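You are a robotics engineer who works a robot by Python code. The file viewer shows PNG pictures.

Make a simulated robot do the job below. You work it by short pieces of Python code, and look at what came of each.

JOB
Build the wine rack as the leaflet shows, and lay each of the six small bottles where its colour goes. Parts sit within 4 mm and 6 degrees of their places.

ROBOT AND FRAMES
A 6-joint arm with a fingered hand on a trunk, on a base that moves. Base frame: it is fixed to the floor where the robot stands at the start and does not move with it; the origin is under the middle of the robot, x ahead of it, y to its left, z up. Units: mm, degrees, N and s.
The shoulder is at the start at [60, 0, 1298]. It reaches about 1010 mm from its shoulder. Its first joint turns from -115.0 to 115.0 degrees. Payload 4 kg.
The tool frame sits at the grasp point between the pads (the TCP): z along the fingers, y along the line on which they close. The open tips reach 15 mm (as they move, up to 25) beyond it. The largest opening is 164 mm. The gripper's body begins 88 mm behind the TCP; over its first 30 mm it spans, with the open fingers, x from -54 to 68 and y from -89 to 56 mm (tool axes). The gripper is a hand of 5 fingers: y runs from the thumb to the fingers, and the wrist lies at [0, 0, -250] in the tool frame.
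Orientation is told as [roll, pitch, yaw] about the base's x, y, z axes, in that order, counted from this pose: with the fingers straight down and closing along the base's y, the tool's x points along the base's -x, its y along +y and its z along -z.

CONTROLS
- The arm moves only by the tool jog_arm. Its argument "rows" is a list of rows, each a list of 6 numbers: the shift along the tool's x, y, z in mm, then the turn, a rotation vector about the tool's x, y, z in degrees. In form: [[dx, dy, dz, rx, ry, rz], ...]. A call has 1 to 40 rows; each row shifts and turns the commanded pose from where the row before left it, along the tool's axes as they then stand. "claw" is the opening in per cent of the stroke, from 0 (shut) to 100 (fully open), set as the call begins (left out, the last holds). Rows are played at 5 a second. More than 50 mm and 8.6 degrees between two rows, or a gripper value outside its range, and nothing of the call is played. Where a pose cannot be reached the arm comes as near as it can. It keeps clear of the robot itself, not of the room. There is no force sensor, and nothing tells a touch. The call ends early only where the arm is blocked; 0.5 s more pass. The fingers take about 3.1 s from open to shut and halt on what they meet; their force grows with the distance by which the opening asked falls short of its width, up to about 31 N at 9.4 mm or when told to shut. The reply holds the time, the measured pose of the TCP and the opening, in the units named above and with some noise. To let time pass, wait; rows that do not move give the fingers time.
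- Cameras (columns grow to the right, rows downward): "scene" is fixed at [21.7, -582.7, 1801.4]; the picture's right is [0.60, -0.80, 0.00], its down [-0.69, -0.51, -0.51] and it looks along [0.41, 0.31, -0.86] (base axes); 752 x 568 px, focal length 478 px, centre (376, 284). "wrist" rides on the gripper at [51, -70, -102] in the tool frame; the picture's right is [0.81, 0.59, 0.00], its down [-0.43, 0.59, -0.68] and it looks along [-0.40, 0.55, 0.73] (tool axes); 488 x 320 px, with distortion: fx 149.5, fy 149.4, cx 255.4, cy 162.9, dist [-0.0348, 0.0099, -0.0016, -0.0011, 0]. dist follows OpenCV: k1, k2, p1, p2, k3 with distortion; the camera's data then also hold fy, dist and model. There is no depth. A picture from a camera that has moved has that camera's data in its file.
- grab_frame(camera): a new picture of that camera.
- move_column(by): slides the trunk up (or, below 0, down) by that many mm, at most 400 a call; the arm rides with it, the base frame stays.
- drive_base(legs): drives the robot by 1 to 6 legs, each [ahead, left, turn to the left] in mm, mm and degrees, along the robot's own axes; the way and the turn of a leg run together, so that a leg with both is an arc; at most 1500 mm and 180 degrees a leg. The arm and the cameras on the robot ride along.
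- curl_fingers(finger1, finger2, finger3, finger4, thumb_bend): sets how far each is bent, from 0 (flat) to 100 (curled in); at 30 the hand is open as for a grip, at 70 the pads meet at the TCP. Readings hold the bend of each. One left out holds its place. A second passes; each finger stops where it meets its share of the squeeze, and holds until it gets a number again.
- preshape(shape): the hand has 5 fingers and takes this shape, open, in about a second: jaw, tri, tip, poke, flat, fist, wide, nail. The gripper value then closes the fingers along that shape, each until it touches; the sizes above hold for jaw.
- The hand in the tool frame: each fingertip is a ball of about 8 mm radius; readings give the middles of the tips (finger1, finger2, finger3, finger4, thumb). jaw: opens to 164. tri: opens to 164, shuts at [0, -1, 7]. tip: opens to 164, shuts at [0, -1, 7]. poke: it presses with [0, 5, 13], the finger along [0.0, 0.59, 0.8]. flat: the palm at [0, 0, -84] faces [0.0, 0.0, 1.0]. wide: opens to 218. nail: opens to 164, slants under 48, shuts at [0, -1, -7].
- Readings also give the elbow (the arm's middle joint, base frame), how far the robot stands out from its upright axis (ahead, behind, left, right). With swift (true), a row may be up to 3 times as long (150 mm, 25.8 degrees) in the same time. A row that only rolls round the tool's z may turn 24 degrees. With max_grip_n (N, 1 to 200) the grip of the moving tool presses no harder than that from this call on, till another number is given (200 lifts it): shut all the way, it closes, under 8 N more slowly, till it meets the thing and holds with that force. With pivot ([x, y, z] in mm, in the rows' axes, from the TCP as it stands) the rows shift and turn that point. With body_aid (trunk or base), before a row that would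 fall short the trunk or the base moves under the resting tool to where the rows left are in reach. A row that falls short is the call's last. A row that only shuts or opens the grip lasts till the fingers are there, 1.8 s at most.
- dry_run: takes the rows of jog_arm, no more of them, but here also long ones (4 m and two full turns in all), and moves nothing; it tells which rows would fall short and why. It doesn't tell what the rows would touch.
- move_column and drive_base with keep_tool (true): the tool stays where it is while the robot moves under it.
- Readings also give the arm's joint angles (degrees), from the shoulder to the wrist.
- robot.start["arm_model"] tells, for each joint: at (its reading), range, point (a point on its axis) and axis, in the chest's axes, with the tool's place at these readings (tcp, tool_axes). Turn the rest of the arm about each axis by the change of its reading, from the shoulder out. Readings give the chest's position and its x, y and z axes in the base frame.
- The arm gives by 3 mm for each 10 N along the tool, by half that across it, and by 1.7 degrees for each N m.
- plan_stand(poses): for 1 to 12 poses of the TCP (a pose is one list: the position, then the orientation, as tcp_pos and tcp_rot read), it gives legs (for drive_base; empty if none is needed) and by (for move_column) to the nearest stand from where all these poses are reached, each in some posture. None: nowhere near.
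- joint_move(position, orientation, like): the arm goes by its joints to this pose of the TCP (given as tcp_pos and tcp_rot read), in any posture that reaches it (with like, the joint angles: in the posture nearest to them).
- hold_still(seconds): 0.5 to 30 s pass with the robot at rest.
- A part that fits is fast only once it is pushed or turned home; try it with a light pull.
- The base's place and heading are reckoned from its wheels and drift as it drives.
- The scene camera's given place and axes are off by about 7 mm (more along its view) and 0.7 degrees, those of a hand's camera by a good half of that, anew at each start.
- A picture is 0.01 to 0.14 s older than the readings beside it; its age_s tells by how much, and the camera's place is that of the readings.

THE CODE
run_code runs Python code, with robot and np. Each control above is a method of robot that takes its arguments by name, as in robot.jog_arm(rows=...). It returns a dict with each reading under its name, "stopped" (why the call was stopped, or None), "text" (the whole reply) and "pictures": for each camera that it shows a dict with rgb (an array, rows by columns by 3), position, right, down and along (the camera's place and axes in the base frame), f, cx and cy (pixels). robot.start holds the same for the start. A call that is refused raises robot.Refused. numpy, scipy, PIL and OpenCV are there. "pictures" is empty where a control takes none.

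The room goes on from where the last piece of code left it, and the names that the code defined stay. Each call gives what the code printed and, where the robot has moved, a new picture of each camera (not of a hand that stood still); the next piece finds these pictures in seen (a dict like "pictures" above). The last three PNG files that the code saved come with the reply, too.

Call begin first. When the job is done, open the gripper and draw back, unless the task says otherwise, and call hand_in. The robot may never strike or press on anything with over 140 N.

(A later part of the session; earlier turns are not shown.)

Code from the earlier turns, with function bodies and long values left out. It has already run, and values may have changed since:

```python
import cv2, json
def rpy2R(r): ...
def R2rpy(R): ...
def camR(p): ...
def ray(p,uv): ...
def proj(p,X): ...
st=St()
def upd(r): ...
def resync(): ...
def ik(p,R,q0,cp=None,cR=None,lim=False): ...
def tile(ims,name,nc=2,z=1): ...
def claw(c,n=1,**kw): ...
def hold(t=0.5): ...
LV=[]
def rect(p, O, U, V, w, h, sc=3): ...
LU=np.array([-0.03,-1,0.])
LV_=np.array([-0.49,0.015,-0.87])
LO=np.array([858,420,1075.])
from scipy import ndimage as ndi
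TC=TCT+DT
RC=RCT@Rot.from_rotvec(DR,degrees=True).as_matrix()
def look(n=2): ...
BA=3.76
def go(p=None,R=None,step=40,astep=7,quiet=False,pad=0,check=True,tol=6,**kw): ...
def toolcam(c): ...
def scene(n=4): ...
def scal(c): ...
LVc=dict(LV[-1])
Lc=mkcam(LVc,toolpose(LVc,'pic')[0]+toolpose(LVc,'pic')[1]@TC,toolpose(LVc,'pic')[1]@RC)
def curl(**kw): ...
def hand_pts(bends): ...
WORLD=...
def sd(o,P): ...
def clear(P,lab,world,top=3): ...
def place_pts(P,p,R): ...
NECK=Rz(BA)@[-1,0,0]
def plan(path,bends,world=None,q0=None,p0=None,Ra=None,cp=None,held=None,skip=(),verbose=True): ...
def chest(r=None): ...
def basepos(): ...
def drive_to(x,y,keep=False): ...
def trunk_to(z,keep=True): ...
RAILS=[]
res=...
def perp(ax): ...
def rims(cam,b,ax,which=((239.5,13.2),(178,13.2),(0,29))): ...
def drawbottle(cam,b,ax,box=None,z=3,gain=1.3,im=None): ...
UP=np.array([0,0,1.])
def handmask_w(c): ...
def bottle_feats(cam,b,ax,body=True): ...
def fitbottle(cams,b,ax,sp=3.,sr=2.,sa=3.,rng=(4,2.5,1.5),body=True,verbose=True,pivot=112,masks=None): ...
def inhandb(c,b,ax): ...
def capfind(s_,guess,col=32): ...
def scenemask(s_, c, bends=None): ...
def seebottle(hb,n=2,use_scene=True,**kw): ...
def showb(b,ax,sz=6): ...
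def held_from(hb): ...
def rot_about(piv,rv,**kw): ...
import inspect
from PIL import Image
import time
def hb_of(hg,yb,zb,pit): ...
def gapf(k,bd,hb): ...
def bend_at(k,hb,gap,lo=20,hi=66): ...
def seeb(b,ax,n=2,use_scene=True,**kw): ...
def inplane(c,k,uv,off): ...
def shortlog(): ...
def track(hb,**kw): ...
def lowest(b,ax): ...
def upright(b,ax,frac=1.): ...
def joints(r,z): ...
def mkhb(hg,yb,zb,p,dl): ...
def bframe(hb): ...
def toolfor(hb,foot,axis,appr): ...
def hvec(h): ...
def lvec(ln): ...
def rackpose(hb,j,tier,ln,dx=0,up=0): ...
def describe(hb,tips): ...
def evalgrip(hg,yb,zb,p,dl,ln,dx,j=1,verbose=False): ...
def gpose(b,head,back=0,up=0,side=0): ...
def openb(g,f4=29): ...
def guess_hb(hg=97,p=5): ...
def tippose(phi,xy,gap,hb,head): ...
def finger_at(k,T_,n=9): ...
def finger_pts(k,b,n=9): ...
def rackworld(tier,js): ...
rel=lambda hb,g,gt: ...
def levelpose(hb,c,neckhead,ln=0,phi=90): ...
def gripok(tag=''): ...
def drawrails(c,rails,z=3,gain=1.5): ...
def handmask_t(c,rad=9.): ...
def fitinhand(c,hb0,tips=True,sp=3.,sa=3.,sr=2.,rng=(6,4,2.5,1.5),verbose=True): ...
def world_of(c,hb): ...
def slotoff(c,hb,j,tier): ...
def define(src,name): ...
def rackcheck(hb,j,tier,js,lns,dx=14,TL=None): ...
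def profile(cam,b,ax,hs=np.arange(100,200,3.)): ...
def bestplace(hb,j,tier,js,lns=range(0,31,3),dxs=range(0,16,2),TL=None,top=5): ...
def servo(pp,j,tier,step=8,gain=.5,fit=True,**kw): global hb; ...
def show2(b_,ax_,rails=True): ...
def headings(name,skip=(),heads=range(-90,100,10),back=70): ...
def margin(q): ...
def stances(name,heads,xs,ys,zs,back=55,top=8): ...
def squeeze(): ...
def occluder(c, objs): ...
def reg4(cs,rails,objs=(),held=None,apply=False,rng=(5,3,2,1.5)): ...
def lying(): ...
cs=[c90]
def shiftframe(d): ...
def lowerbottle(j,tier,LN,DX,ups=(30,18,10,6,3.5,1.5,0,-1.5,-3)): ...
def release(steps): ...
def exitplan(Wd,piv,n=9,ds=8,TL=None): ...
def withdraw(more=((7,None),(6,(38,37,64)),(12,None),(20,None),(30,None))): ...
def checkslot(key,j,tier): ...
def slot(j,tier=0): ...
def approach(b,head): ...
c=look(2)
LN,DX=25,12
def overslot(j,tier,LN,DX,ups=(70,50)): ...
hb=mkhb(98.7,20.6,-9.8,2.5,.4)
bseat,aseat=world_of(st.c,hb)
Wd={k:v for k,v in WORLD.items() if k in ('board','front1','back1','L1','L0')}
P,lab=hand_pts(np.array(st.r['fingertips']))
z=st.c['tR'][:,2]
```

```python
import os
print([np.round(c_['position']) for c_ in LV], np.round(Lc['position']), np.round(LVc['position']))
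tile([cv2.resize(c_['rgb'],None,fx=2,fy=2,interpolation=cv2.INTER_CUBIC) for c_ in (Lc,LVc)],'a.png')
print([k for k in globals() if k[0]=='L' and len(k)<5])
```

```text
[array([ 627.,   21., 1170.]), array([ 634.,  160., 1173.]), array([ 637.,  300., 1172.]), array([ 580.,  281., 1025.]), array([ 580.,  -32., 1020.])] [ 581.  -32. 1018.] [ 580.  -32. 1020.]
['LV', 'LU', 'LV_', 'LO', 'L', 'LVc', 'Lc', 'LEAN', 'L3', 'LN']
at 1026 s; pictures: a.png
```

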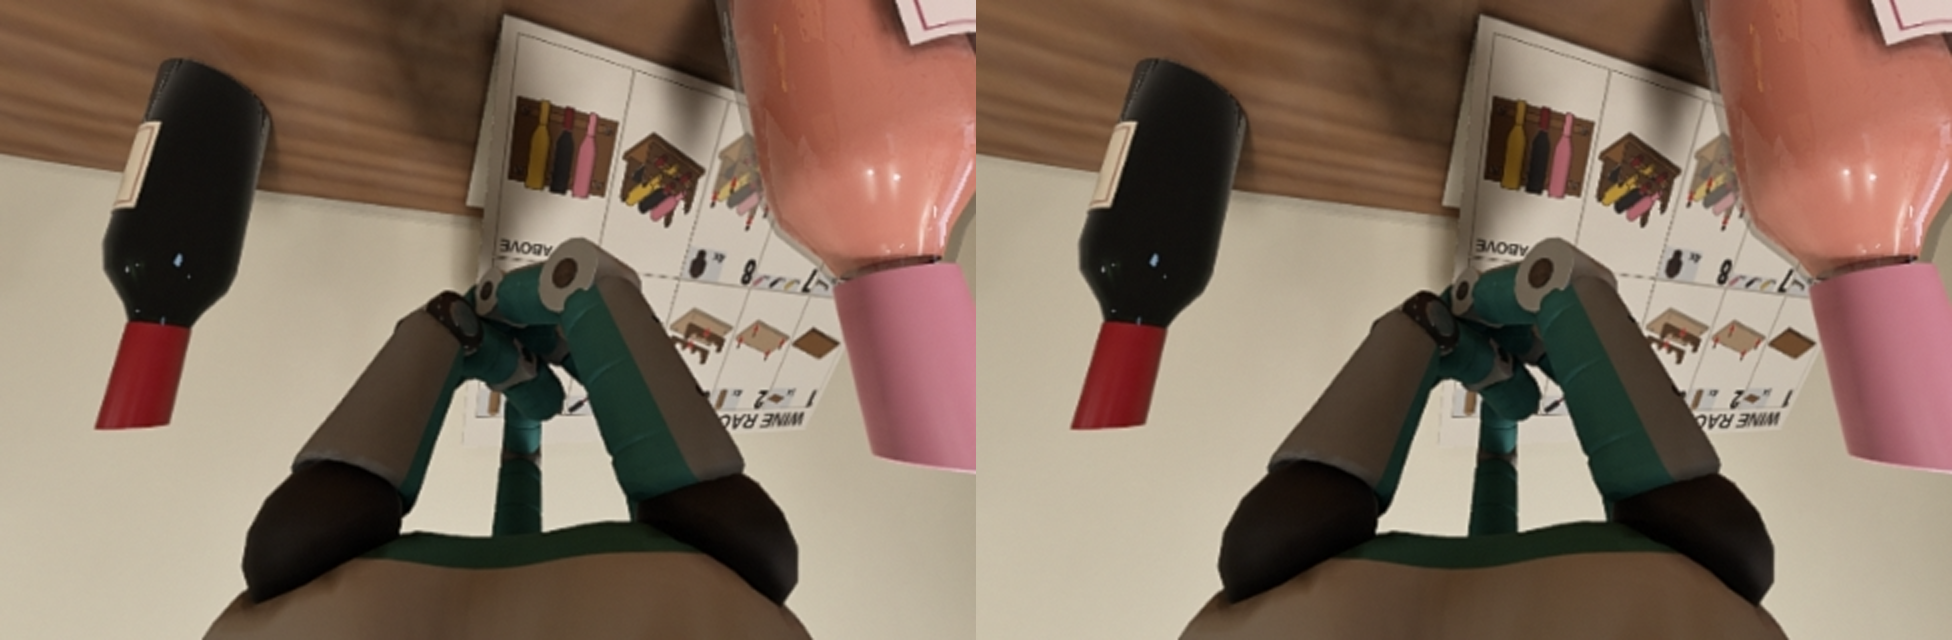

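```python
print(LO,LU*100,LV_*100)
LNn=np.cross(LU,LV_)
def onleaf(c,uv): o,d=ray(c,np.array(uv,float)); return o+d*((LO-o)@LNn)/(d@LNn)
PC=np.array([onleaf(Lc,(u/2,v/2)) for u,v in ((516,93),(619,118),(604,203),(509,184))]); print(PC,PC.mean(0))
rng_=np.random.default_rng(0); Pj,labj=hand_pts([68]*5)
tcj=toolcam(Lc); mj=handmask_t(Lc); mj=ndi.binary_dilation(mj,iterations=5)
def score(x):
    R=rpy2R(x[3:]); cp=x[:3]; p=cp-R@TC; Q=(PC-p)@R; cc=(Q-TC)@RC
    if cc[:,2].min()<15 or (np.hypot(cc[:,0],cc[:,1])/cc[:,2]).max()>1.5: return -1,None
    uv=proj(tcj,Q)
    if uv.min()<8 or uv[:,0].max()>480 or uv[:,1].max()>312: return -1,None
    ii=np.round(np.r_[uv,(uv+np.roll(uv,1,0))/2]).astype(int)
    if mj[ii[:,1],ii[:,0]].any(): return -1,None
    W=place_pts(Pj,p,R); cl=min((sd(o,W[:,:3])-W[:,3]).min() for o in WORLD.values())
    if cl<16: return -1,None
    for t in (.3,.5,.7,.9):
        if sd(WORLD['pink'],cp+(PC-cp)*t).min()<3: return -1,None
    return min(np.linalg.norm(uv[0]-uv[3]),np.linalg.norm(uv[1]-uv[2])),(p,R,cl)
res=[]
for i in range(60000):
    x=np.r_[rng_.uniform([620,-40,900],[730,70,1010]),rng_.uniform([-35,-50,-180],[35,50,180])]
    R=rpy2R(x[3:])
    if R[2,2]>-.6 or R[0,2]<-.1: continue
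    s,o=score(x)
    if s>0: res.append((s,x,o))
res.sort(key=lambda t:-t[0])
for s,x,o in res[:12]: print(round(s,1),x,o[0],round(o[2]))
```

```text
[ 858.  420. 1075.] [  -3. -100.    0.] [-49.    1.5 -87. ]
[[717.   -0.3 847.2]
 [719.   68.1 847.2]
 [744.4  67.6 892.2]
 [741.4   0.4 890.6]] [730.5  33.9 869.3]
Traceback (most recent call last):
  File "code155", line 7, in <module>
    tcj=toolcam(Lc); mj=handmask_t(Lc); mj=ndi.binary_dilation(mj,iterations=5)
                        ~~~~~~~~~~^^^^
  File "code124", line 4, in handmask_t
    for k,tp_ in enumerate(c['tips']):
                           ~^^^^^^^^
KeyError: 'tips'
at 1026 s; pictures: none, as the robot has not moved
```

```python
cj=dict(st.c); cj['tips']=np.array([finger_pts(k,68)[-1,:3] for k in range(5)]); cj['rgb']=np.zeros_like(st.c['rgb'])
tcj=toolcam(cj); mj=ndi.binary_dilation(handmask_t(cj),iterations=4)
def score(x):
    R=rpy2R(x[3:]); cp=x[:3]; p=cp-R@TC; Q=(PC-p)@R; cc=(Q-TC)@RC
    if cc[:,2].min()<15 or (np.hypot(cc[:,0],cc[:,1])/cc[:,2]).max()>1.5: return -1,None
    uv=proj(tcj,Q)
    if uv.min()<8 or uv[:,0].max()>480 or uv[:,1].max()>312: return -1,None
    ii=np.round(np.r_[uv,(uv+np.roll(uv,1,0))/2]).astype(int)
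    if mj[ii[:,1],ii[:,0]].any(): return -1,None
    W=place_pts(Pj,p,R); cl=min((sd(o,W[:,:3])-W[:,3]).min() for k,o in WORLD.items() if k in ('table','leaflet','leaffoot','pink','red2','L1','L0','back1','board'))
    if cl<16: return -1,None
    for t in (.3,.5,.7,.9):
        if sd(WORLD['pink'],cp+(PC-cp)*t).min()<3: return -1,None
    return min(np.linalg.norm(uv[0]-uv[3]),np.linalg.norm(uv[1]-uv[2])),(p,R,cl)
res=[]; t0=time.time()
for i in range(40000):
    x=np.r_[rng_.uniform([620,-40,900],[730,70,1010]),rng_.uniform([-35,-50,-180],[35,50,180])]
    R=rpy2R(x[3:])
    if R[2,2]>-.6 or R[0,2]<-.1: continue
    s,o=score(x)
    if s>0: res.append((s,x,o))
    if time.time()-t0>60: break
res.sort(key=lambda t:-t[0]); print(i,len(res))
for s,x,o in res[:12]: print(round(s,1),x,o[0],round(o[2]))
```

```text
39999 70
68.5 [728.9 -29.8 959.9   0.7  -0.4  95.3] [652.6  14.4 861.5] 23
68.4 [693.5 -22.2 979.9 -28.8   0.  114.1] [660.2  18.1 858.5] 20
65.6 [ 651.9   50.   991.7  -25.1   18.6 -176.8] [643.8  27.8 861.7] 18
61.9 [719.3 -23.8 976.8 -15.6  -1.1 122.6] [656.2  -1.8 862.8] 27
59.8 [691.9  -6.6 985.6 -30.6   8.6 113.7] [669.8  18.4 857.7] 22
59.1 [717.4 -14.4 981.7 -22.   -4.8 132.3] [656.1  11.1 867.4] 26
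58.6 [716.6 -30.2 979.2 -21.9  -4.2 124.1] [660.1   2.7 864.4] 26
58.4 [ 633.5    3.9  965.8    4.9   12.9 -107.5] [700.3 -46.8 863.7] 18
57.4 [693.9 -39.1 992.9  -8.5  -7.6  86.2] [643.2  28.8 891.6] 17
57.4 [ 680.3  -37.3 1000.   -24.5   22.    80.3] [658.  -31.7 869.9] 22
56.4 [720.3 -38.8 976.6 -10.3 -20.4  99.1] [655.7  37.7 890.4] 19
55.6 [725.8  -2.7 972.2  -9.9   5.4 113.1] [661.9  13.2 857.6] 18
at 1026 s; pictures: none, as the robot has not moved
```

```python
resync()
def campose(cp,rpy): R=rpy2R(rpy); return np.array(cp)-R@TC,R
views=[campose([719.3,-23.8,979],[-15.6,-1.1,122.6]),campose([708,-23,979],[-22,-1,118]),campose([695,-23,982],[-28,0,114]),campose([712,-28,972],[-14,0,108])]
for p,R in views: print(score(np.r_[p+R@TC,R2rpy(R)])[0])
p0,R0=views[0]
way=[([470,-90,1080],[0,0,0]),([560,-80,1080],[-8,0,90]),(p0+[-15,-20,170],R0)]+views+[(views[-1][0]+[-15,-20,170],views[-1][1])]
ok,q=plan(way,[68]*5); print(ok)
```

```text
60.20619166881258
64.52638643314727
65.79853101451558
71.74875298060564
[ 470.  -90. 1080.] q [ -12.   30.   95.   10.   42. -208.] margin -36 (j7) err 0.0 dq 10 (73.9, 'f2', 'L1')
[ 560.  -80. 1080.] q [  -9.   55.   51.   13.   74. -298.] margin -126 (j7) err 0.0 dq 7 (167.5, 'f2', 'L0')
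[ 641.2  -21.7 1035.1] q [ -14.   69.   33.    7.   64. -201.] margin -121 (j7) err 0.0 dq 7 (91.7, 'f4', 'pink')
[656.2  -1.7 865.1] q [ -15.   93.   12.    7.   59. -200.] margin -29 (j7) err 12.4 dq 7 (27.3, 'f3', 'L1')
[658.4  10.1 861.1] q [ -16.   88.   24.    8.   47. -196.] margin -25 (j7) err 4.4 dq 12 (28.4, 'f3', 'L1')
[660.2  16.7 860.9] q [ -17.   80.   40.    6.   32. -192.] margin -22 (j7) err 0.0 dq 10 (23.0, 'palm', 'L1')
[654.1   6.2 858.3] q [ -17.   93.   12.    0.   59. -181.] margin -15 (j7) err 15.4 dq 19 (28.8, 'f2', 'L1')
[ 639.1  -13.8 1028.3] q [ -16.   70.   31.    1.   64. -182.] margin -10 (j7) err 10.1 dq 9 (36.4, 'f4', 'pink')
False
at 1026 s; pictures: none, as the robot has not moved
```

```python
go([330,-250,1110],[0,0,-30],quiet=True); upd(robot.preshape(shape='jaw')); claw(4,n=3); hold(1); print(st.r['bend'],st.r['grip_width'])
drive_to(-61,-30); trunk_to(1255)
cs=[]
for p,yw in (([470,-130,1020],-54),([440,-120,1010],-144),([480,-140,1010],20)):
    ok,q=plan([(p,[0,0,yw])],[68]*5); assert ok
    go(p,[0,0,yw],quiet=True); cs.append(look(2))
for c_ in cs: reg4([c_],RAILS,lying(),rng=(7,5,3,2,1.5))
y=reg4(cs,RAILS,lying(),rng=(7,5,3,2,1.5),apply=True)
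c=look(2); Image.fromarray(drawrails(c,RAILS)).save('a.png')
```

```text
[ 330. -250. 1110.] [ 25.1 -13.6 -31.4] q [   2.2    4.3    0.   125.5    4.5   34.6 -188.1] margin -16.1 (j7) err 0.0 dq 16
Traceback (most recent call last):
  File "code158", line 2, in <module>
    go([330,-250,1110],[0,0,-30],quiet=True); upd(robot.preshape(shape='jaw')); claw(4,n=3); hold(1); print(st.r['bend'],st.r['grip_width'])
    ~~^^^^^^^^^^^^^^^^^^^^^^^^^^^^^^^^^^^^^^
  File "code29", line 9, in go
    if not ok: chk([(p,R)]); raise RuntimeError('not in reach')
                             ^^^^^^^^^^^^^^^^^^^^^^^^^^^^^^^^^^
RuntimeError: not in reach
at 1026 s; pictures: none, as the robot has not moved
```

```python
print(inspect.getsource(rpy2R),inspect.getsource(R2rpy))
R0=np.diag([-1.,1,-1])
import types,dis
use={}
def gl(code):
    s={i.argval for i in dis.get_instructions(code) if i.opname=='LOAD_GLOBAL'}
    for k in code.co_consts:
        if isinstance(k,types.CodeType): s|=gl(k)
    return s
G=globals()
for n,fn in list(G.items()):
    if isinstance(fn,types.FunctionType) and fn.__globals__ is G:
        for g_ in gl(fn.__code__):
            if g_ in G and not isinstance(G[g_],(types.FunctionType,types.ModuleType,type)): use.setdefault(g_,[]).append(n)
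for g_,v in sorted(use.items()): print(g_,type(G[g_]).__name__,np.shape(G[g_]) if isinstance(G[g_],np.ndarray) else '',v[:6])
resync(); print(st.p,R2rpy(st.R),st.r['tcp_rot'])
```

```text
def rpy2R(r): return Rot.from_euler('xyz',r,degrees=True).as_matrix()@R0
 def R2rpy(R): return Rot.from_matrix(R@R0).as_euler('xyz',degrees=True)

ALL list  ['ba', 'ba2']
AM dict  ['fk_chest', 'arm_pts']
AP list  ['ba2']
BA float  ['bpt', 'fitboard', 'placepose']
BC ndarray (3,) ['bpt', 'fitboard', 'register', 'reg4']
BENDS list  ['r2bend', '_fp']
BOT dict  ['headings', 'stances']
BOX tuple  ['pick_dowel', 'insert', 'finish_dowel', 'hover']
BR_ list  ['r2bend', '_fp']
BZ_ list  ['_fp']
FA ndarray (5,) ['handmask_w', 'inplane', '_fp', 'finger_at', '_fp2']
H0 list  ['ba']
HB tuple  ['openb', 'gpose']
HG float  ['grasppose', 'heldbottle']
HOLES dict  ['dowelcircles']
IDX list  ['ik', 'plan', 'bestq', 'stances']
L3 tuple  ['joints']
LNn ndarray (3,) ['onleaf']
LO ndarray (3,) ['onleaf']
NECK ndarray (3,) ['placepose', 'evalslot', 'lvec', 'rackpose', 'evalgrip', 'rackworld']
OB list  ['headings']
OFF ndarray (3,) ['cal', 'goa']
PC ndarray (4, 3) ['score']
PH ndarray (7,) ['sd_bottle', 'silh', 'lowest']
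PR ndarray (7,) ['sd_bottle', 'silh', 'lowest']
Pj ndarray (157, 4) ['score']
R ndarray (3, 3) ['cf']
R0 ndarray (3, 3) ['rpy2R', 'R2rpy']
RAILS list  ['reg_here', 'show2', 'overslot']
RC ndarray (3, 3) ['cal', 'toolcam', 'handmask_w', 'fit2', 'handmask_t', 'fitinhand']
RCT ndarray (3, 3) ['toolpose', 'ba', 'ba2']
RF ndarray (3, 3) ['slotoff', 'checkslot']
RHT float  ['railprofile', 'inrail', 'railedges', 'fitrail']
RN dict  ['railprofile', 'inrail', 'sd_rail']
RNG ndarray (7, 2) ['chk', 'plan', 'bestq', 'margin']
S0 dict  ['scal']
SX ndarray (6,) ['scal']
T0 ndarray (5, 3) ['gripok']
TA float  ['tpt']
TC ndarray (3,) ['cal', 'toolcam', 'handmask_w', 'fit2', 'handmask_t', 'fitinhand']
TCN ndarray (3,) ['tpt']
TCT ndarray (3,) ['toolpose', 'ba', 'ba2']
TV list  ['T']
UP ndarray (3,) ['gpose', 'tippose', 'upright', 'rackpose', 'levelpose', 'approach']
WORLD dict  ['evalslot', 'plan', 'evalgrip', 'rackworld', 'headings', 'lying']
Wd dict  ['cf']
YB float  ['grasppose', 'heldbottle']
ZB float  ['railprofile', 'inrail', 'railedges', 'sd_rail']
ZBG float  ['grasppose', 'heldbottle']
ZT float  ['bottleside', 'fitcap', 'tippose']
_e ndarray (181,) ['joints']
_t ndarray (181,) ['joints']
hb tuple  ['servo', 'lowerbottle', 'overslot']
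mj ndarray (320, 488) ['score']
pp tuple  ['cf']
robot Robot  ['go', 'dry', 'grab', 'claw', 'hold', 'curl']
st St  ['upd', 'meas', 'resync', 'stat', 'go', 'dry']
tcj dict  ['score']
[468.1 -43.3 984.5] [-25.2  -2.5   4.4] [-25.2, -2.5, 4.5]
at 1026 s; pictures: none, as the robot has not moved
```

```python
go(st.p+[0,0,60],quiet=True); go([330,-250,1110],[0,0,-30],quiet=True); upd(robot.preshape(shape='jaw')); claw(4,n=3); hold(1); print(st.r['bend'],st.r['grip_width'])
drive_to(-61,-30); trunk_to(1255)
cs=[]
for p,yw in (([470,-130,1020],-54),([440,-120,1010],-144),([480,-140,1010],20)):
    if yw==20: go([460,-130,1015],[0,0,-60],quiet=True)
    ok,q=plan([(p,[0,0,yw])],[68]*5); assert ok
    go(p,[0,0,yw],quiet=True); cs.append(look(2))
for c_ in cs: reg4([c_],RAILS,lying(),rng=(7,5,3,2,1.5))
y=reg4(cs,RAILS,lying(),rng=(7,5,3,2,1.5),apply=True)
c=look(2); Image.fromarray(drawrails(c,RAILS)).save('a.png')
```

```text
[68.0, 67.0, 68.0, 68.0, 68.0] 6.6
base (array([-61.8, -33.9]), np.float64(0.00938278583702383)) tool [ 473.9  -36.7 1111.3] [  0.1   0.2 -30.1]
chest [ -58.2  -33.8 1254.5] tool moved [0.  0.5 0.4]
[ 470. -130. 1020.] q [ 12.  26. 114.   0.  40. -48.] margin 32 (j6) err 0.0 dq 2 (107.9, 'f3', 'L0')
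[ 440. -120. 1010.] q [ 11.  23. 120.   0.  36.  43.] margin 27 (j4) err 0.0 dq 6 (98.0, 'f2', 'L0')
[ 480. -140. 1010.] q [  13.   28.  112.    0.   40. -123.] margin 31 (j4) err 0.0 dq 6 (97.9, 'f3', 'L0')
drift [3.76, 5.33, -0.92, 0.39] sd [0.05, 0.1, 0.17, 0.03] n [259, 168] rms 0.57
drift [2.79, 6.48, -2.46, 0.37] sd [0.16, 0.17, 0.47, 0.1] n [141, 46] rms 0.56
drift [3.37, 4.17, -1.12, -0.29] sd [0.12, 0.13, 0.27, 0.07] n [138, 94] rms 0.66
drift [3.67, 5.38, -0.92, 0.39] sd [0.04, 0.08, 0.14, 0.02] n [259, 165, 123, 38, 131, 52] rms 0.59
at 1051 s; pictures: scene, wrist, a.png
```

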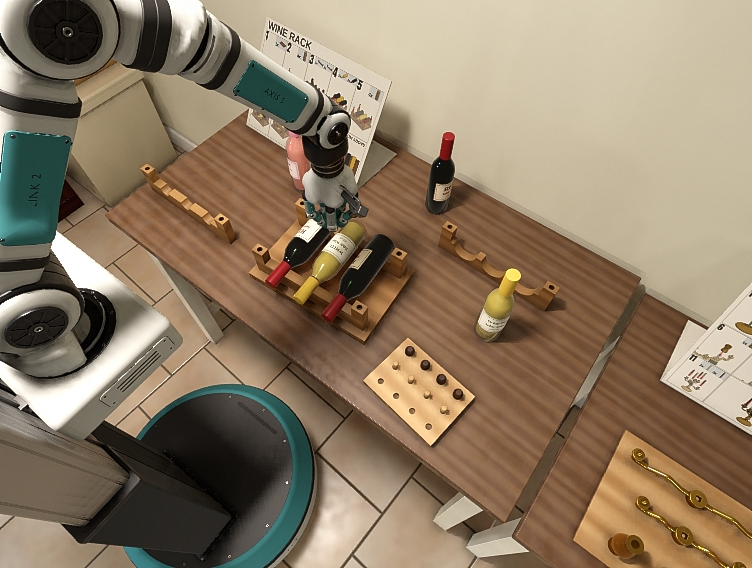

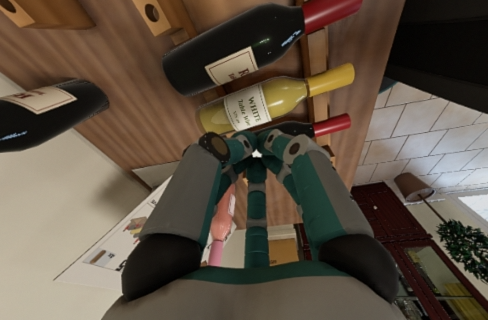

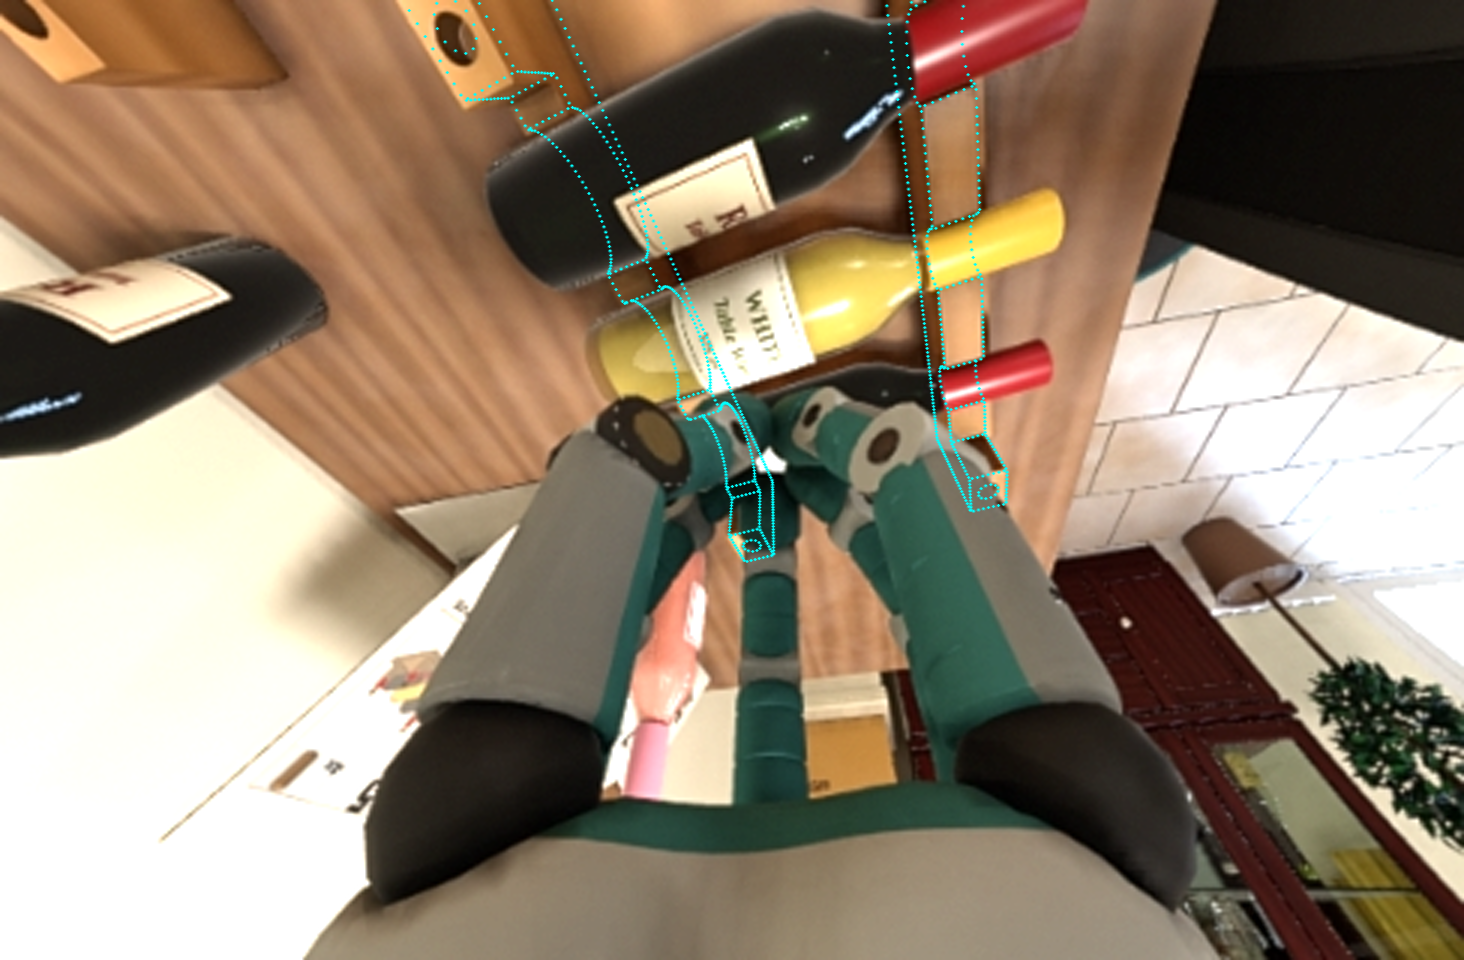

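```python
views=[campose([719.3,-23.8,979],[-15.6,-1.1,122.6]),campose([708,-23,979],[-22,-1,118]),campose([695,-23,982],[-28,0,114]),campose([712,-26,975],[-16,0,114])]
pv,Rv=views[0]
way=[([500,-110,1080],[0,0,-80]),([560,-80,1080],[-8,0,-170]),(pv+[-15,-25,170],Rv)]+views+[(views[-1][0]+[-15,-25,170],views[-1][1])]
ok,q=plan(way,[68]*5); print(ok)
if ok:
    for w_ in way[:3]: go(*w_,quiet=True)
    LW=[]
    for w_ in views: go(*w_,step=15,astep=3,quiet=True); LW.append(look(4))
    go(*way[-1],step=15)
    tile([cv2.resize(c_['rgb'],None,fx=2,fy=2,interpolation=cv2.INTER_CUBIC) for c_ in (LW[0],LW[3])],'a.png')
```

```text
[ 500. -110. 1080.] q [  9.  22. 109.   0.  49. -19.] margin 32 (j6) err 0.0 dq 6 (101.2, 'f2', 'L0')
[ 560.  -80. 1080.] q [ 9. 31. 95.  9. 57. 66.] margin 24 (j6) err 0.0 dq 6 (167.8, 'f3', 'L0')
[ 641.2  -26.7 1035.1] q [  4.  38.  92.  16.  39. 132.] margin 25 (j6) err 0.0 dq 6 (96.3, 'f4', 'pink')
[656.2  -1.7 865.1] q [  1.  58.  84.  22.  26. 128.] margin 40 (j7) err 0.0 dq 3 (27.3, 'f3', 'L1')
[658.4  10.1 861.1] q [  1.  57.  89.  39.  18. 115.] margin 49 (j7) err 0.0 dq 10 (28.4, 'f3', 'L1')
[660.2  16.7 860.9] q [ 0. 56. 94. 74. 12. 85.] margin 53 (j4) err 0.0 dq 21 (23.0, 'palm', 'L1')
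[654.5   3.6 859.8] q [ -0.  58.  87.  17.  22. 141.] margin 31 (j7) err 0.0 dq 27 (28.3, 'palm', 'L1')
[ 639.5  -21.4 1029.8] q [  2.  37.  95.  12.  34. 145.] margin 27 (j7) err 0.0 dq 3 (36.8, 'f3', 'L1')
True
 t 1070.7 pos [ 638.2  -20.3 1030.2] rot [-16.2   0.3 114.4] err [-1.3  1.   0.4] [-0.2 -0.3  0.4] grip 6.6 q [2.0, 37.0, 0.0, 95.0, 12.4, 33.8, 144.4]
at 1071 s; pictures: scene, wrist, a.png
```

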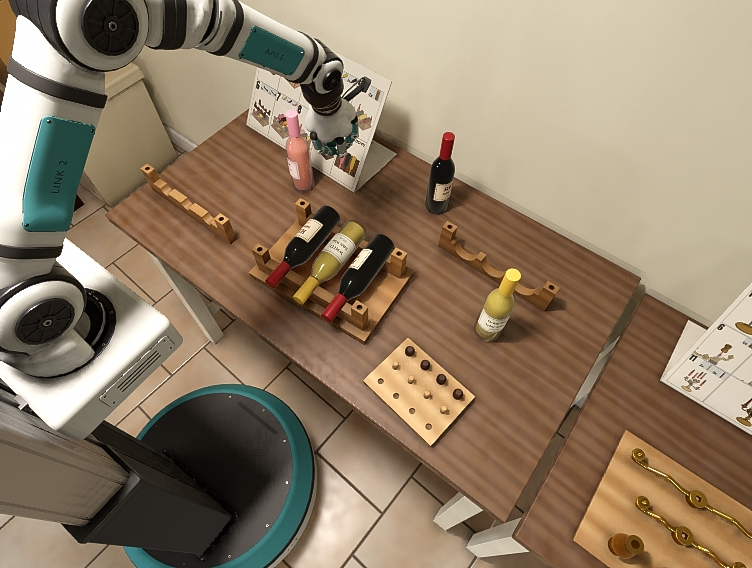

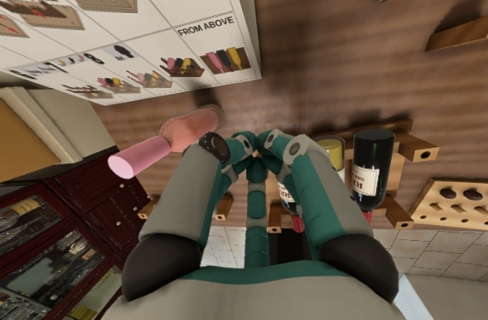

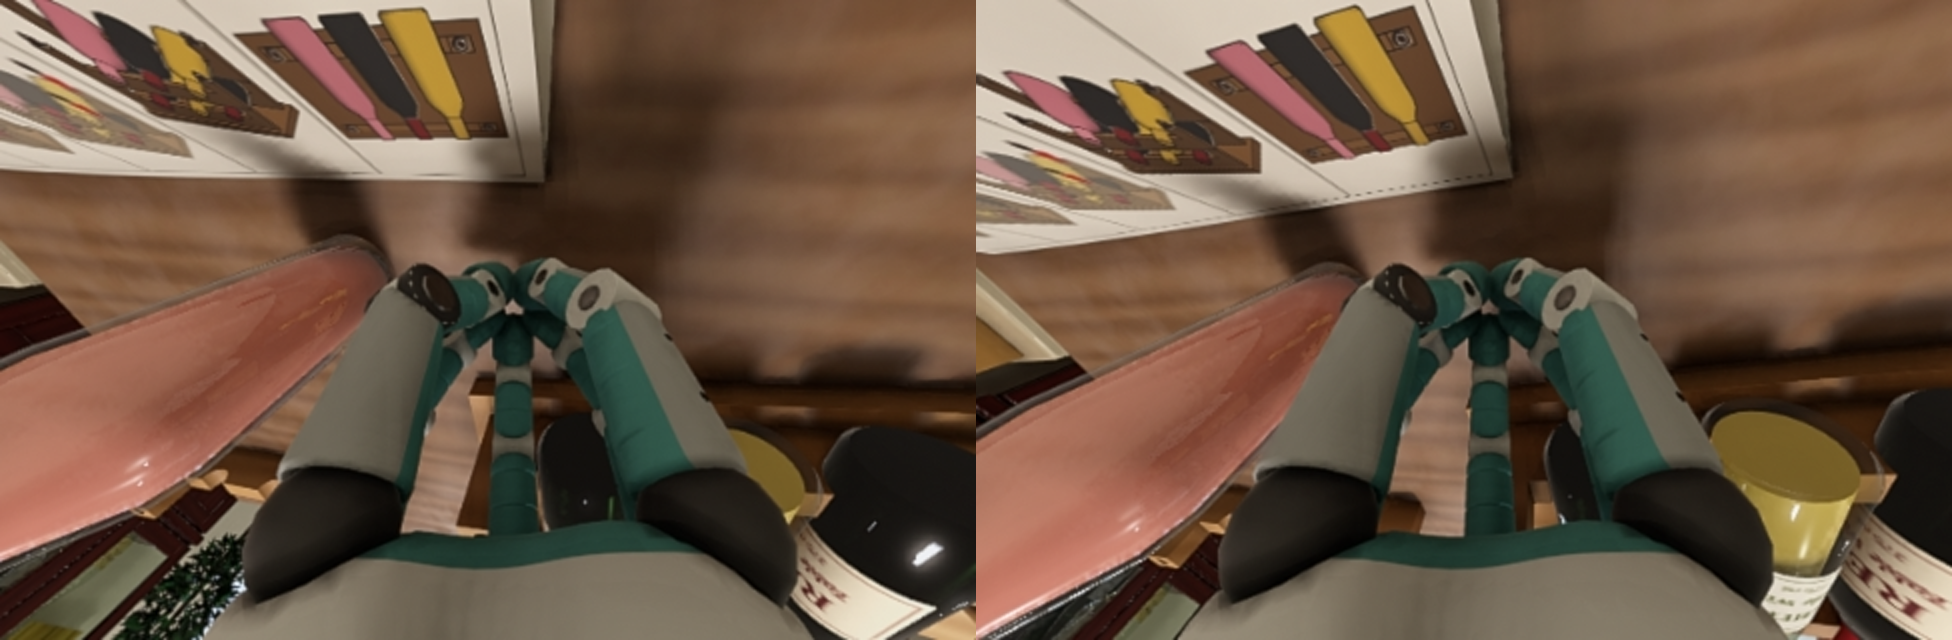

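```python
O_=PC.mean(0)-LU*55-LV_*50
rs=[rect(c_,O_,LU,LV_,110,100,sc=8) for c_ in LW]
ref=cv2.cvtColor(rs[3],cv2.COLOR_RGB2GRAY).astype(np.float32); al=[]
for r_ in rs:
    g_=cv2.cvtColor(r_,cv2.COLOR_RGB2GRAY).astype(np.float32); Wm=np.eye(3,dtype=np.float32); mk=np.zeros(ref.shape,np.uint8); mk[170:660,130:750]=1
    sh,_=cv2.phaseCorrelate(ref*mk,g_*mk)
    for gs in (41,15,5):
        try: _,Wm=cv2.findTransformECC(ref[150:680,110:770].copy(),g_[150:680,110:770].copy(),Wm,cv2.MOTION_HOMOGRAPHY,(3,100,1e-6),None,gs)
        except Exception as ex: print('ecc',ex)
    al.append(cv2.warpPerspective(r_[150:680,110:770],Wm,(660,530),flags=cv2.INTER_CUBIC+cv2.WARP_INVERSE_MAP).astype(np.float32))
avg=np.mean(al,0); Image.fromarray(np.clip(avg*1.5,0,255).astype(np.uint8)).resize((1320,1060),Image.LANCZOS).save('a.png')
```

```text
at 1071 s; pictures: a.png
```

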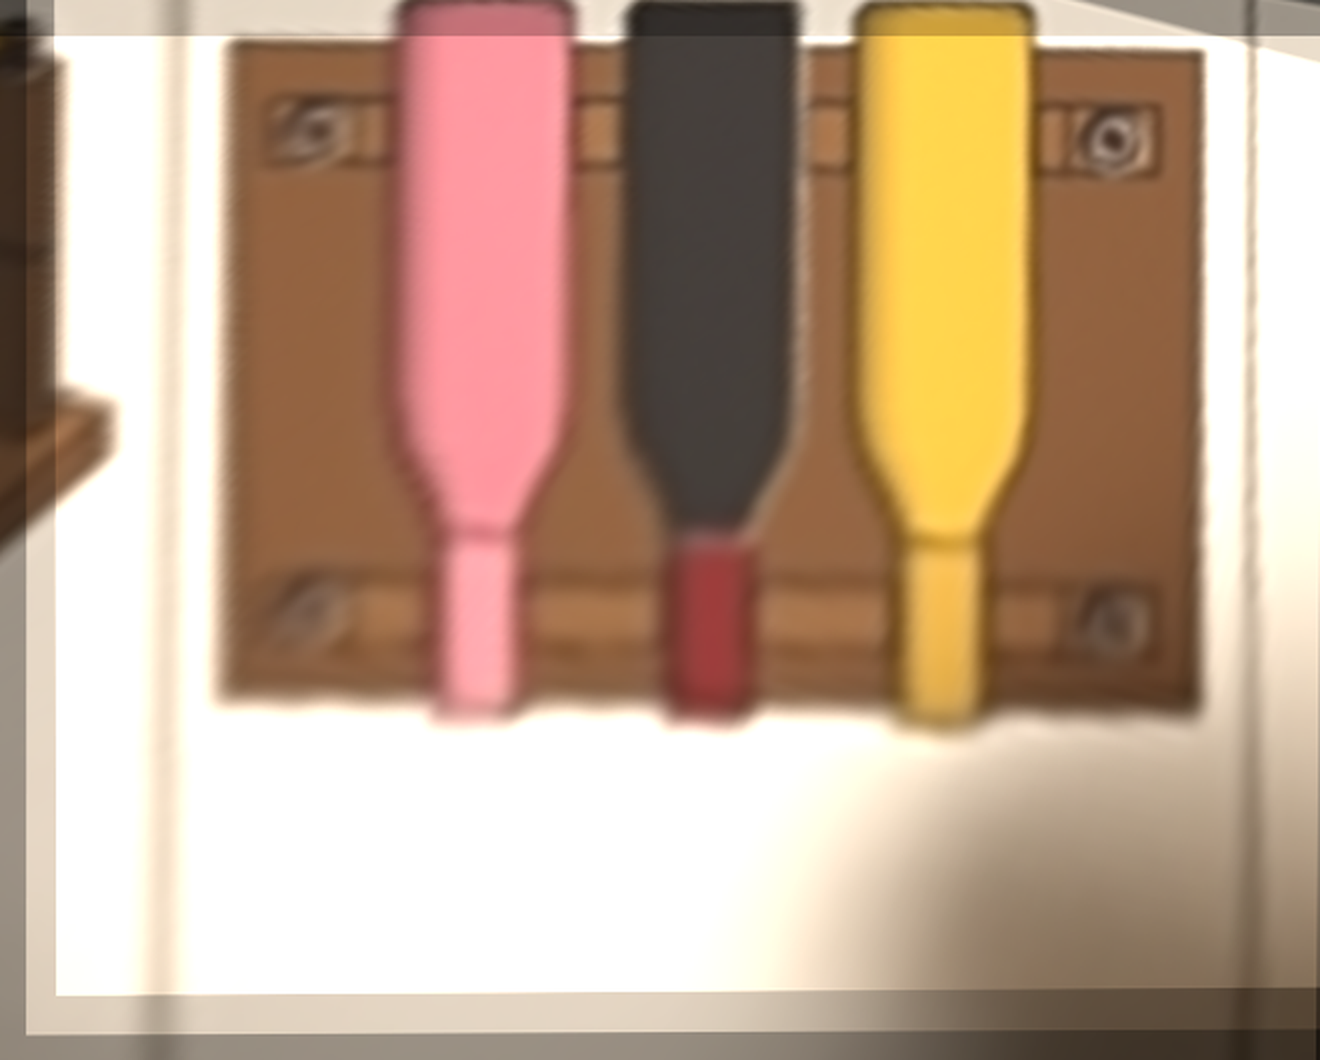

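```python
way=[([560,-80,1080],[-8,0,-170]),([470,-130,1040],[0,0,-100]),([400,-135,1000],[0,0,-50])]
ok,q=plan(way,[68]*5); assert ok
for w_ in way: go(*w_,quiet=True)
def axial(cs,keys,scn=None):
    out={}
    for k in keys:
        tier=0 if k[0]=='L' else 1; j=int(k[1:]); s0=slot(j,tier); d0=(WORLD[k][1]-s0)@NECK; vals=[]
        for cam in cs:
            # cap's end rim and the foil's lower edge, searched along the bottle's axis
            th=np.linspace(0,2*np.pi,48,endpoint=False); e1,e2=perp(NECK); N=np.outer(np.cos(th),e1)+np.outer(np.sin(th),e2); img=cam['rgb'].astype(np.float32); wr='tips' in cam; hm=handmask_t(cam) if wr else np.zeros(img.shape[:2],bool); res_=[]
            for h,kind in ((239.5,'end'),(178,'foil')):
                C=s0+NECK*(d0+h); v=cam['position']-C; vp=v-(v@NECK)*NECK; f=N@vp/np.linalg.norm(vp)
                k_=(f<-.35) if (kind=='end' and v@NECK>0) else (f>.55)
                ss=np.arange(-7,7.01,.25); X=C+13.2*N[k_][:,None]+ss[None,:,None]*NECK; uv=proj(cam,X.reshape(-1,3)).reshape(-1,len(ss),2)
                g_=(uv.min((1,2))>2)&(uv[...,0].max(1)<img.shape[1]-3)&(uv[...,1].max(1)<img.shape[0]-3)&((X[:,0]-cam['position'])@camR(cam)[:,2]>10); uv=uv[g_]
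                if len(uv): ii=np.round(uv).astype(int); uv=uv[~hm[ii[...,1],ii[...,0]].any(1)]
                if len(uv)<5: res_.append(np.nan); continue
                pr=np.stack([ndi.map_coordinates(img[...,ch],[uv[...,1],uv[...,0]],order=1) for ch in range(3)],-1).mean(0); g=np.linalg.norm(pr[4:]-pr[:-4],axis=1); i=g.argmax(); w=np.clip(g-.5*g.max(),0,None)*(np.abs(np.arange(len(g))-i)<10); res_.append(d0+(w*ss[2:-2]).sum()/w.sum())
            vals.append(res_)
        out[k]=np.array(vals); print(k,out[k].tolist() and np.round(out[k],1).tolist())
    return out
def topviews(z=1000,ys=(-90,-185)):
    cs=[]
    for y_ in ys: go([445,y_,z],[0,0,-50],quiet=True); cs.append(look(2))
    return cs
cs=topviews(); sc_=scal(scene(4)); y=reg4(cs,RAILS,lying()); A_=axial(cs+[sc_],['L1','L0','L-1'])
tile([drawrails(c_,RAILS,z=2) for c_ in cs],'a.png')
```

```text
[ 560.  -80. 1080.] q [ 9. 31. 95.  9. 57. 66.] margin 24 (j6) err 0.0 dq 7 (94.6, 'f4', 'pink')
[ 470. -130. 1040.] q [ 12.  23. 115.   0.  42.  -2.] margin 25 (j6) err 0.0 dq 6 (127.9, 'th', 'L0')
[ 400. -135. 1000.] q [ 15.  20. 127.   0.  32. -55.] margin 20 (j4) err 0.0 dq 6 (93.0, 'f3', 'L0')
drift [-0.12, -0.34, 0.78, 0.06] sd [0.04, 0.09, 0.13, 0.02] n [360, 51, 360, 96] rms 0.56
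L1 [[nan, 9.6], [8.9, 10.2], [16.4, 11.7]]
L0 [[nan, 8.3], [nan, 8.7], [10.6, 11.2]]
L-1 [[nan, 9.6], [nan, 10.6], [16.6, 13.3]]
at 1081 s; pictures: scene, wrist, a.png
```

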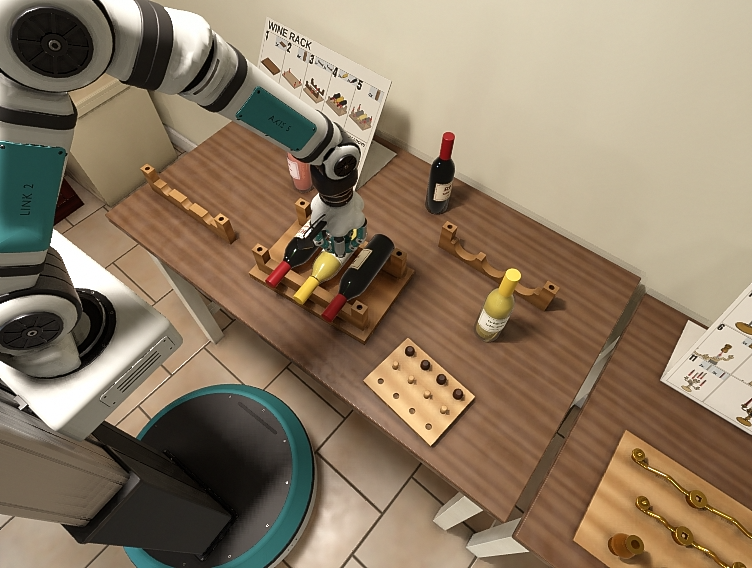

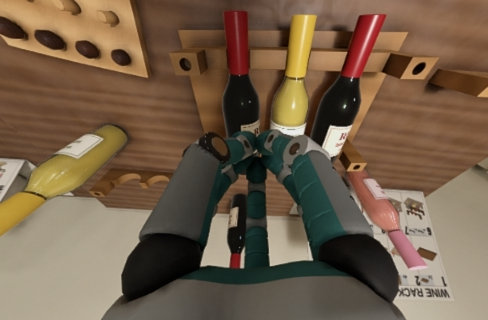

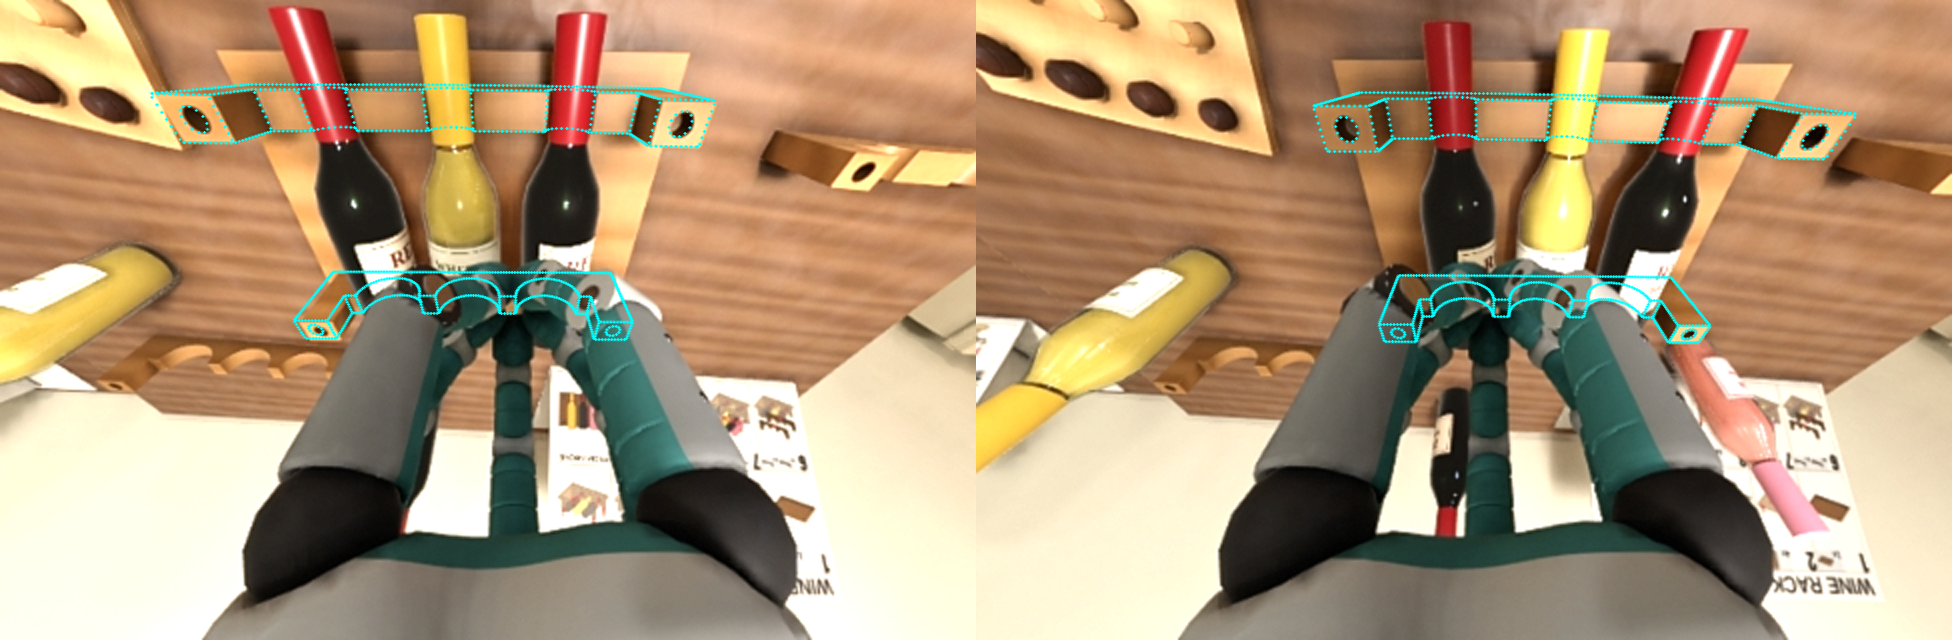

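```python
define(inspect.getsource(axial).replace("v@NECK>0)","v@NECK>.35*np.linalg.norm(v))"),'axial')
A_=axial(cs,['L1','L0','L-1'])
for k,v in A_.items(): WORLD[k]=('bottle',slot(int(k[1:]))+NECK*np.nanmean(v[:,0]),NECK.copy())
YP=BA-54; RP=rpy2R([0,0,YP]); TIP3=finger_pts(2,30)[-1,:3]; print(RP@TIP3)
def pushpose(j,tier,d,up=0): return slot(j,tier)+NECK*(239.5+8.3+d)+UP*up-RP@TIP3,RP
for cz in (1255,1340):
    cp=chest()[0].copy(); cp[2]=cz; q,e=ik(st.p,st.R,np.array(st.r['joint angles']),cp,np.eye(3))
    ok,q=plan([pushpose(-1,0,20,110),pushpose(-1,0,20),pushpose(0,0,20),pushpose(1,0,20),pushpose(1,0,20,110)],[30]*5,q0=q,cp=cp); print(ok)
print(st.r['trunk travel left (down, up)'])
```

```text
L1 [[nan, 9.6], [8.9, 10.2]]
L0 [[nan, 8.3], [nan, 8.7]]
L-1 [[nan, 9.6], [nan, 10.6]]
code164:4: RuntimeWarning: Mean of empty slice
  for k,v in A_.items(): WORLD[k]=('bottle',slot(int(k[1:]))+NECK*np.nanmean(v[:,0]),NECK.copy())
[90.3  5.9 -7. ]
[ 237.7 -222.   984.8] q [ 39.  12. 146.   0.  23. -79.] margin 1 (j4) err 0.0 dq 4 (75.5, 'f4', 'front1')
[ 237.7 -222.   874.8] q [ 39.  34. 141.   1.   4. -80.] margin 2 (j4) err 0.0 dq 5 (43.6, 'f3', 'front1')
[ 232.6 -144.2  874.8] q [  26.   33.  149.  178.    1. -244.] margin -72 (j7) err 0.0 dq 196 (43.6, 'f3', 'front1')
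[227.5 -66.4 874.8] q [   9.   33.  153.  180.    5. -228.] margin -69 (j7) err 0.0 dq 5 (11.1, 'f3', 'L1')
[227.5 -66.4 984.8] q [   9.    3.  158.  180.  -19. -229.] margin -58 (j7) err 0.0 dq 6 (13.0, 'f3', 'L1')
False
[ 237.7 -222.   984.8] q [ 39.  29. 143.   0.   8. -80.] margin 4 (j4) err 0.0 dq 4 (75.5, 'f4', 'front1')
[ 237.7 -222.   874.8] q [ 39.  51. 134.  -1.  -5. -79.] margin 5 (j4) err 0.0 dq 5 (43.6, 'f3', 'front1')
[ 232.6 -144.2  874.8] q [ 26.  52. 141.  -0. -12. -66.] margin 6 (j4) err 0.0 dq 4 (43.6, 'f3', 'front1')
[227.5 -66.4 874.8] q [  9.  53. 144.  -0. -17. -49.] margin 3 (j4) err 0.0 dq 5 (11.1, 'f3', 'L1')
[227.5 -66.4 984.8] q [  9.  26. 155.  -3.  -1. -45.] margin -8 (j4) err 0.0 dq 6 (13.0, 'f3', 'L1')
False
[-784.0, 206.0]
at 1081 s; pictures: none, as the robot has not moved
```

```python
for k,d in (('L1',9.5),('L0',8.4),('L-1',10.2)): WORLD[k]=('bottle',slot(int(k[1:]))+NECK*d,NECK.copy())
go([480,-100,1060],[0,0,-50],quiet=True); drive_to(-175,-110)
def topviews(z=1005,ys=(-90,-185),x=425):
    cs=[]
    for y_ in ys: go([x,y_,z],[0,0,-50],quiet=True); cs.append(look(2))
    return cs
cs=topviews(); y=reg4(cs,RAILS,lying(),rng=(7,5,3,2,1.5),apply=True); cs=topviews(ys=(-185,-90)); y=reg4(cs,RAILS,lying()); A_=axial(cs,['L1','L0','L-1'])
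tile([drawrails(c_,RAILS,z=2) for c_ in cs],'a.png')
ok,q=plan([pushpose(1,0,20,110),pushpose(1,0,20),pushpose(0,0,20),pushpose(-1,0,20),pushpose(-1,0,20,110)],[30]*5); print(ok)
```

```text
base (array([-170.9, -102. ]), np.float64(0.40116151778610365)) tool [ 366.2 -174.7 1060.2] [  0.1   0.  -49.7]
drift [-1.88, -0.74, 0.7, 0.09] sd [0.05, 0.09, 0.14, 0.02] n [368, 26, 360, 80] rms 0.48
drift [0.23, 0.04, -0.43, 0.01] sd [0.05, 0.08, 0.13, 0.02] n [366, 80, 358, 38] rms 0.45
L1 [[9.9, 10.7], [9.7, 10.8]]
L0 [[7.6, 6.2], [7.8, 9.2]]
L-1 [[10.2, 10.5], [9.6, 11.0]]
[227.5 -66.4 984.8] q [ -7.  16. 139.   0.  25. -33.] margin 8 (j4) err 0.0 dq 5 (78.7, 'f2', 'front1')
[227.5 -66.4 874.8] q [ -7.  36. 135.   0.   9. -33.] margin 8 (j4) err 0.0 dq 4 (10.5, 'f3', 'L1')
[ 232.6 -144.2  874.8] q [  6.  36. 134.   1.  10. -46.] margin 12 (j4) err 0.0 dq 3 (11.5, 'f3', 'L1')
[ 237.7 -222.   874.8] q [ 19.  37. 131.   1.  12. -58.] margin 13 (j4) err 0.0 dq 3 (9.8, 'f3', 'L-1')
[ 237.7 -222.   984.8] q [ 19.  18. 135.   0.  27. -58.] margin 12 (j4) err 0.0 dq 4 (11.8, 'f3', 'L-1')
True
at 1090 s; pictures: scene, wrist, a.png
```

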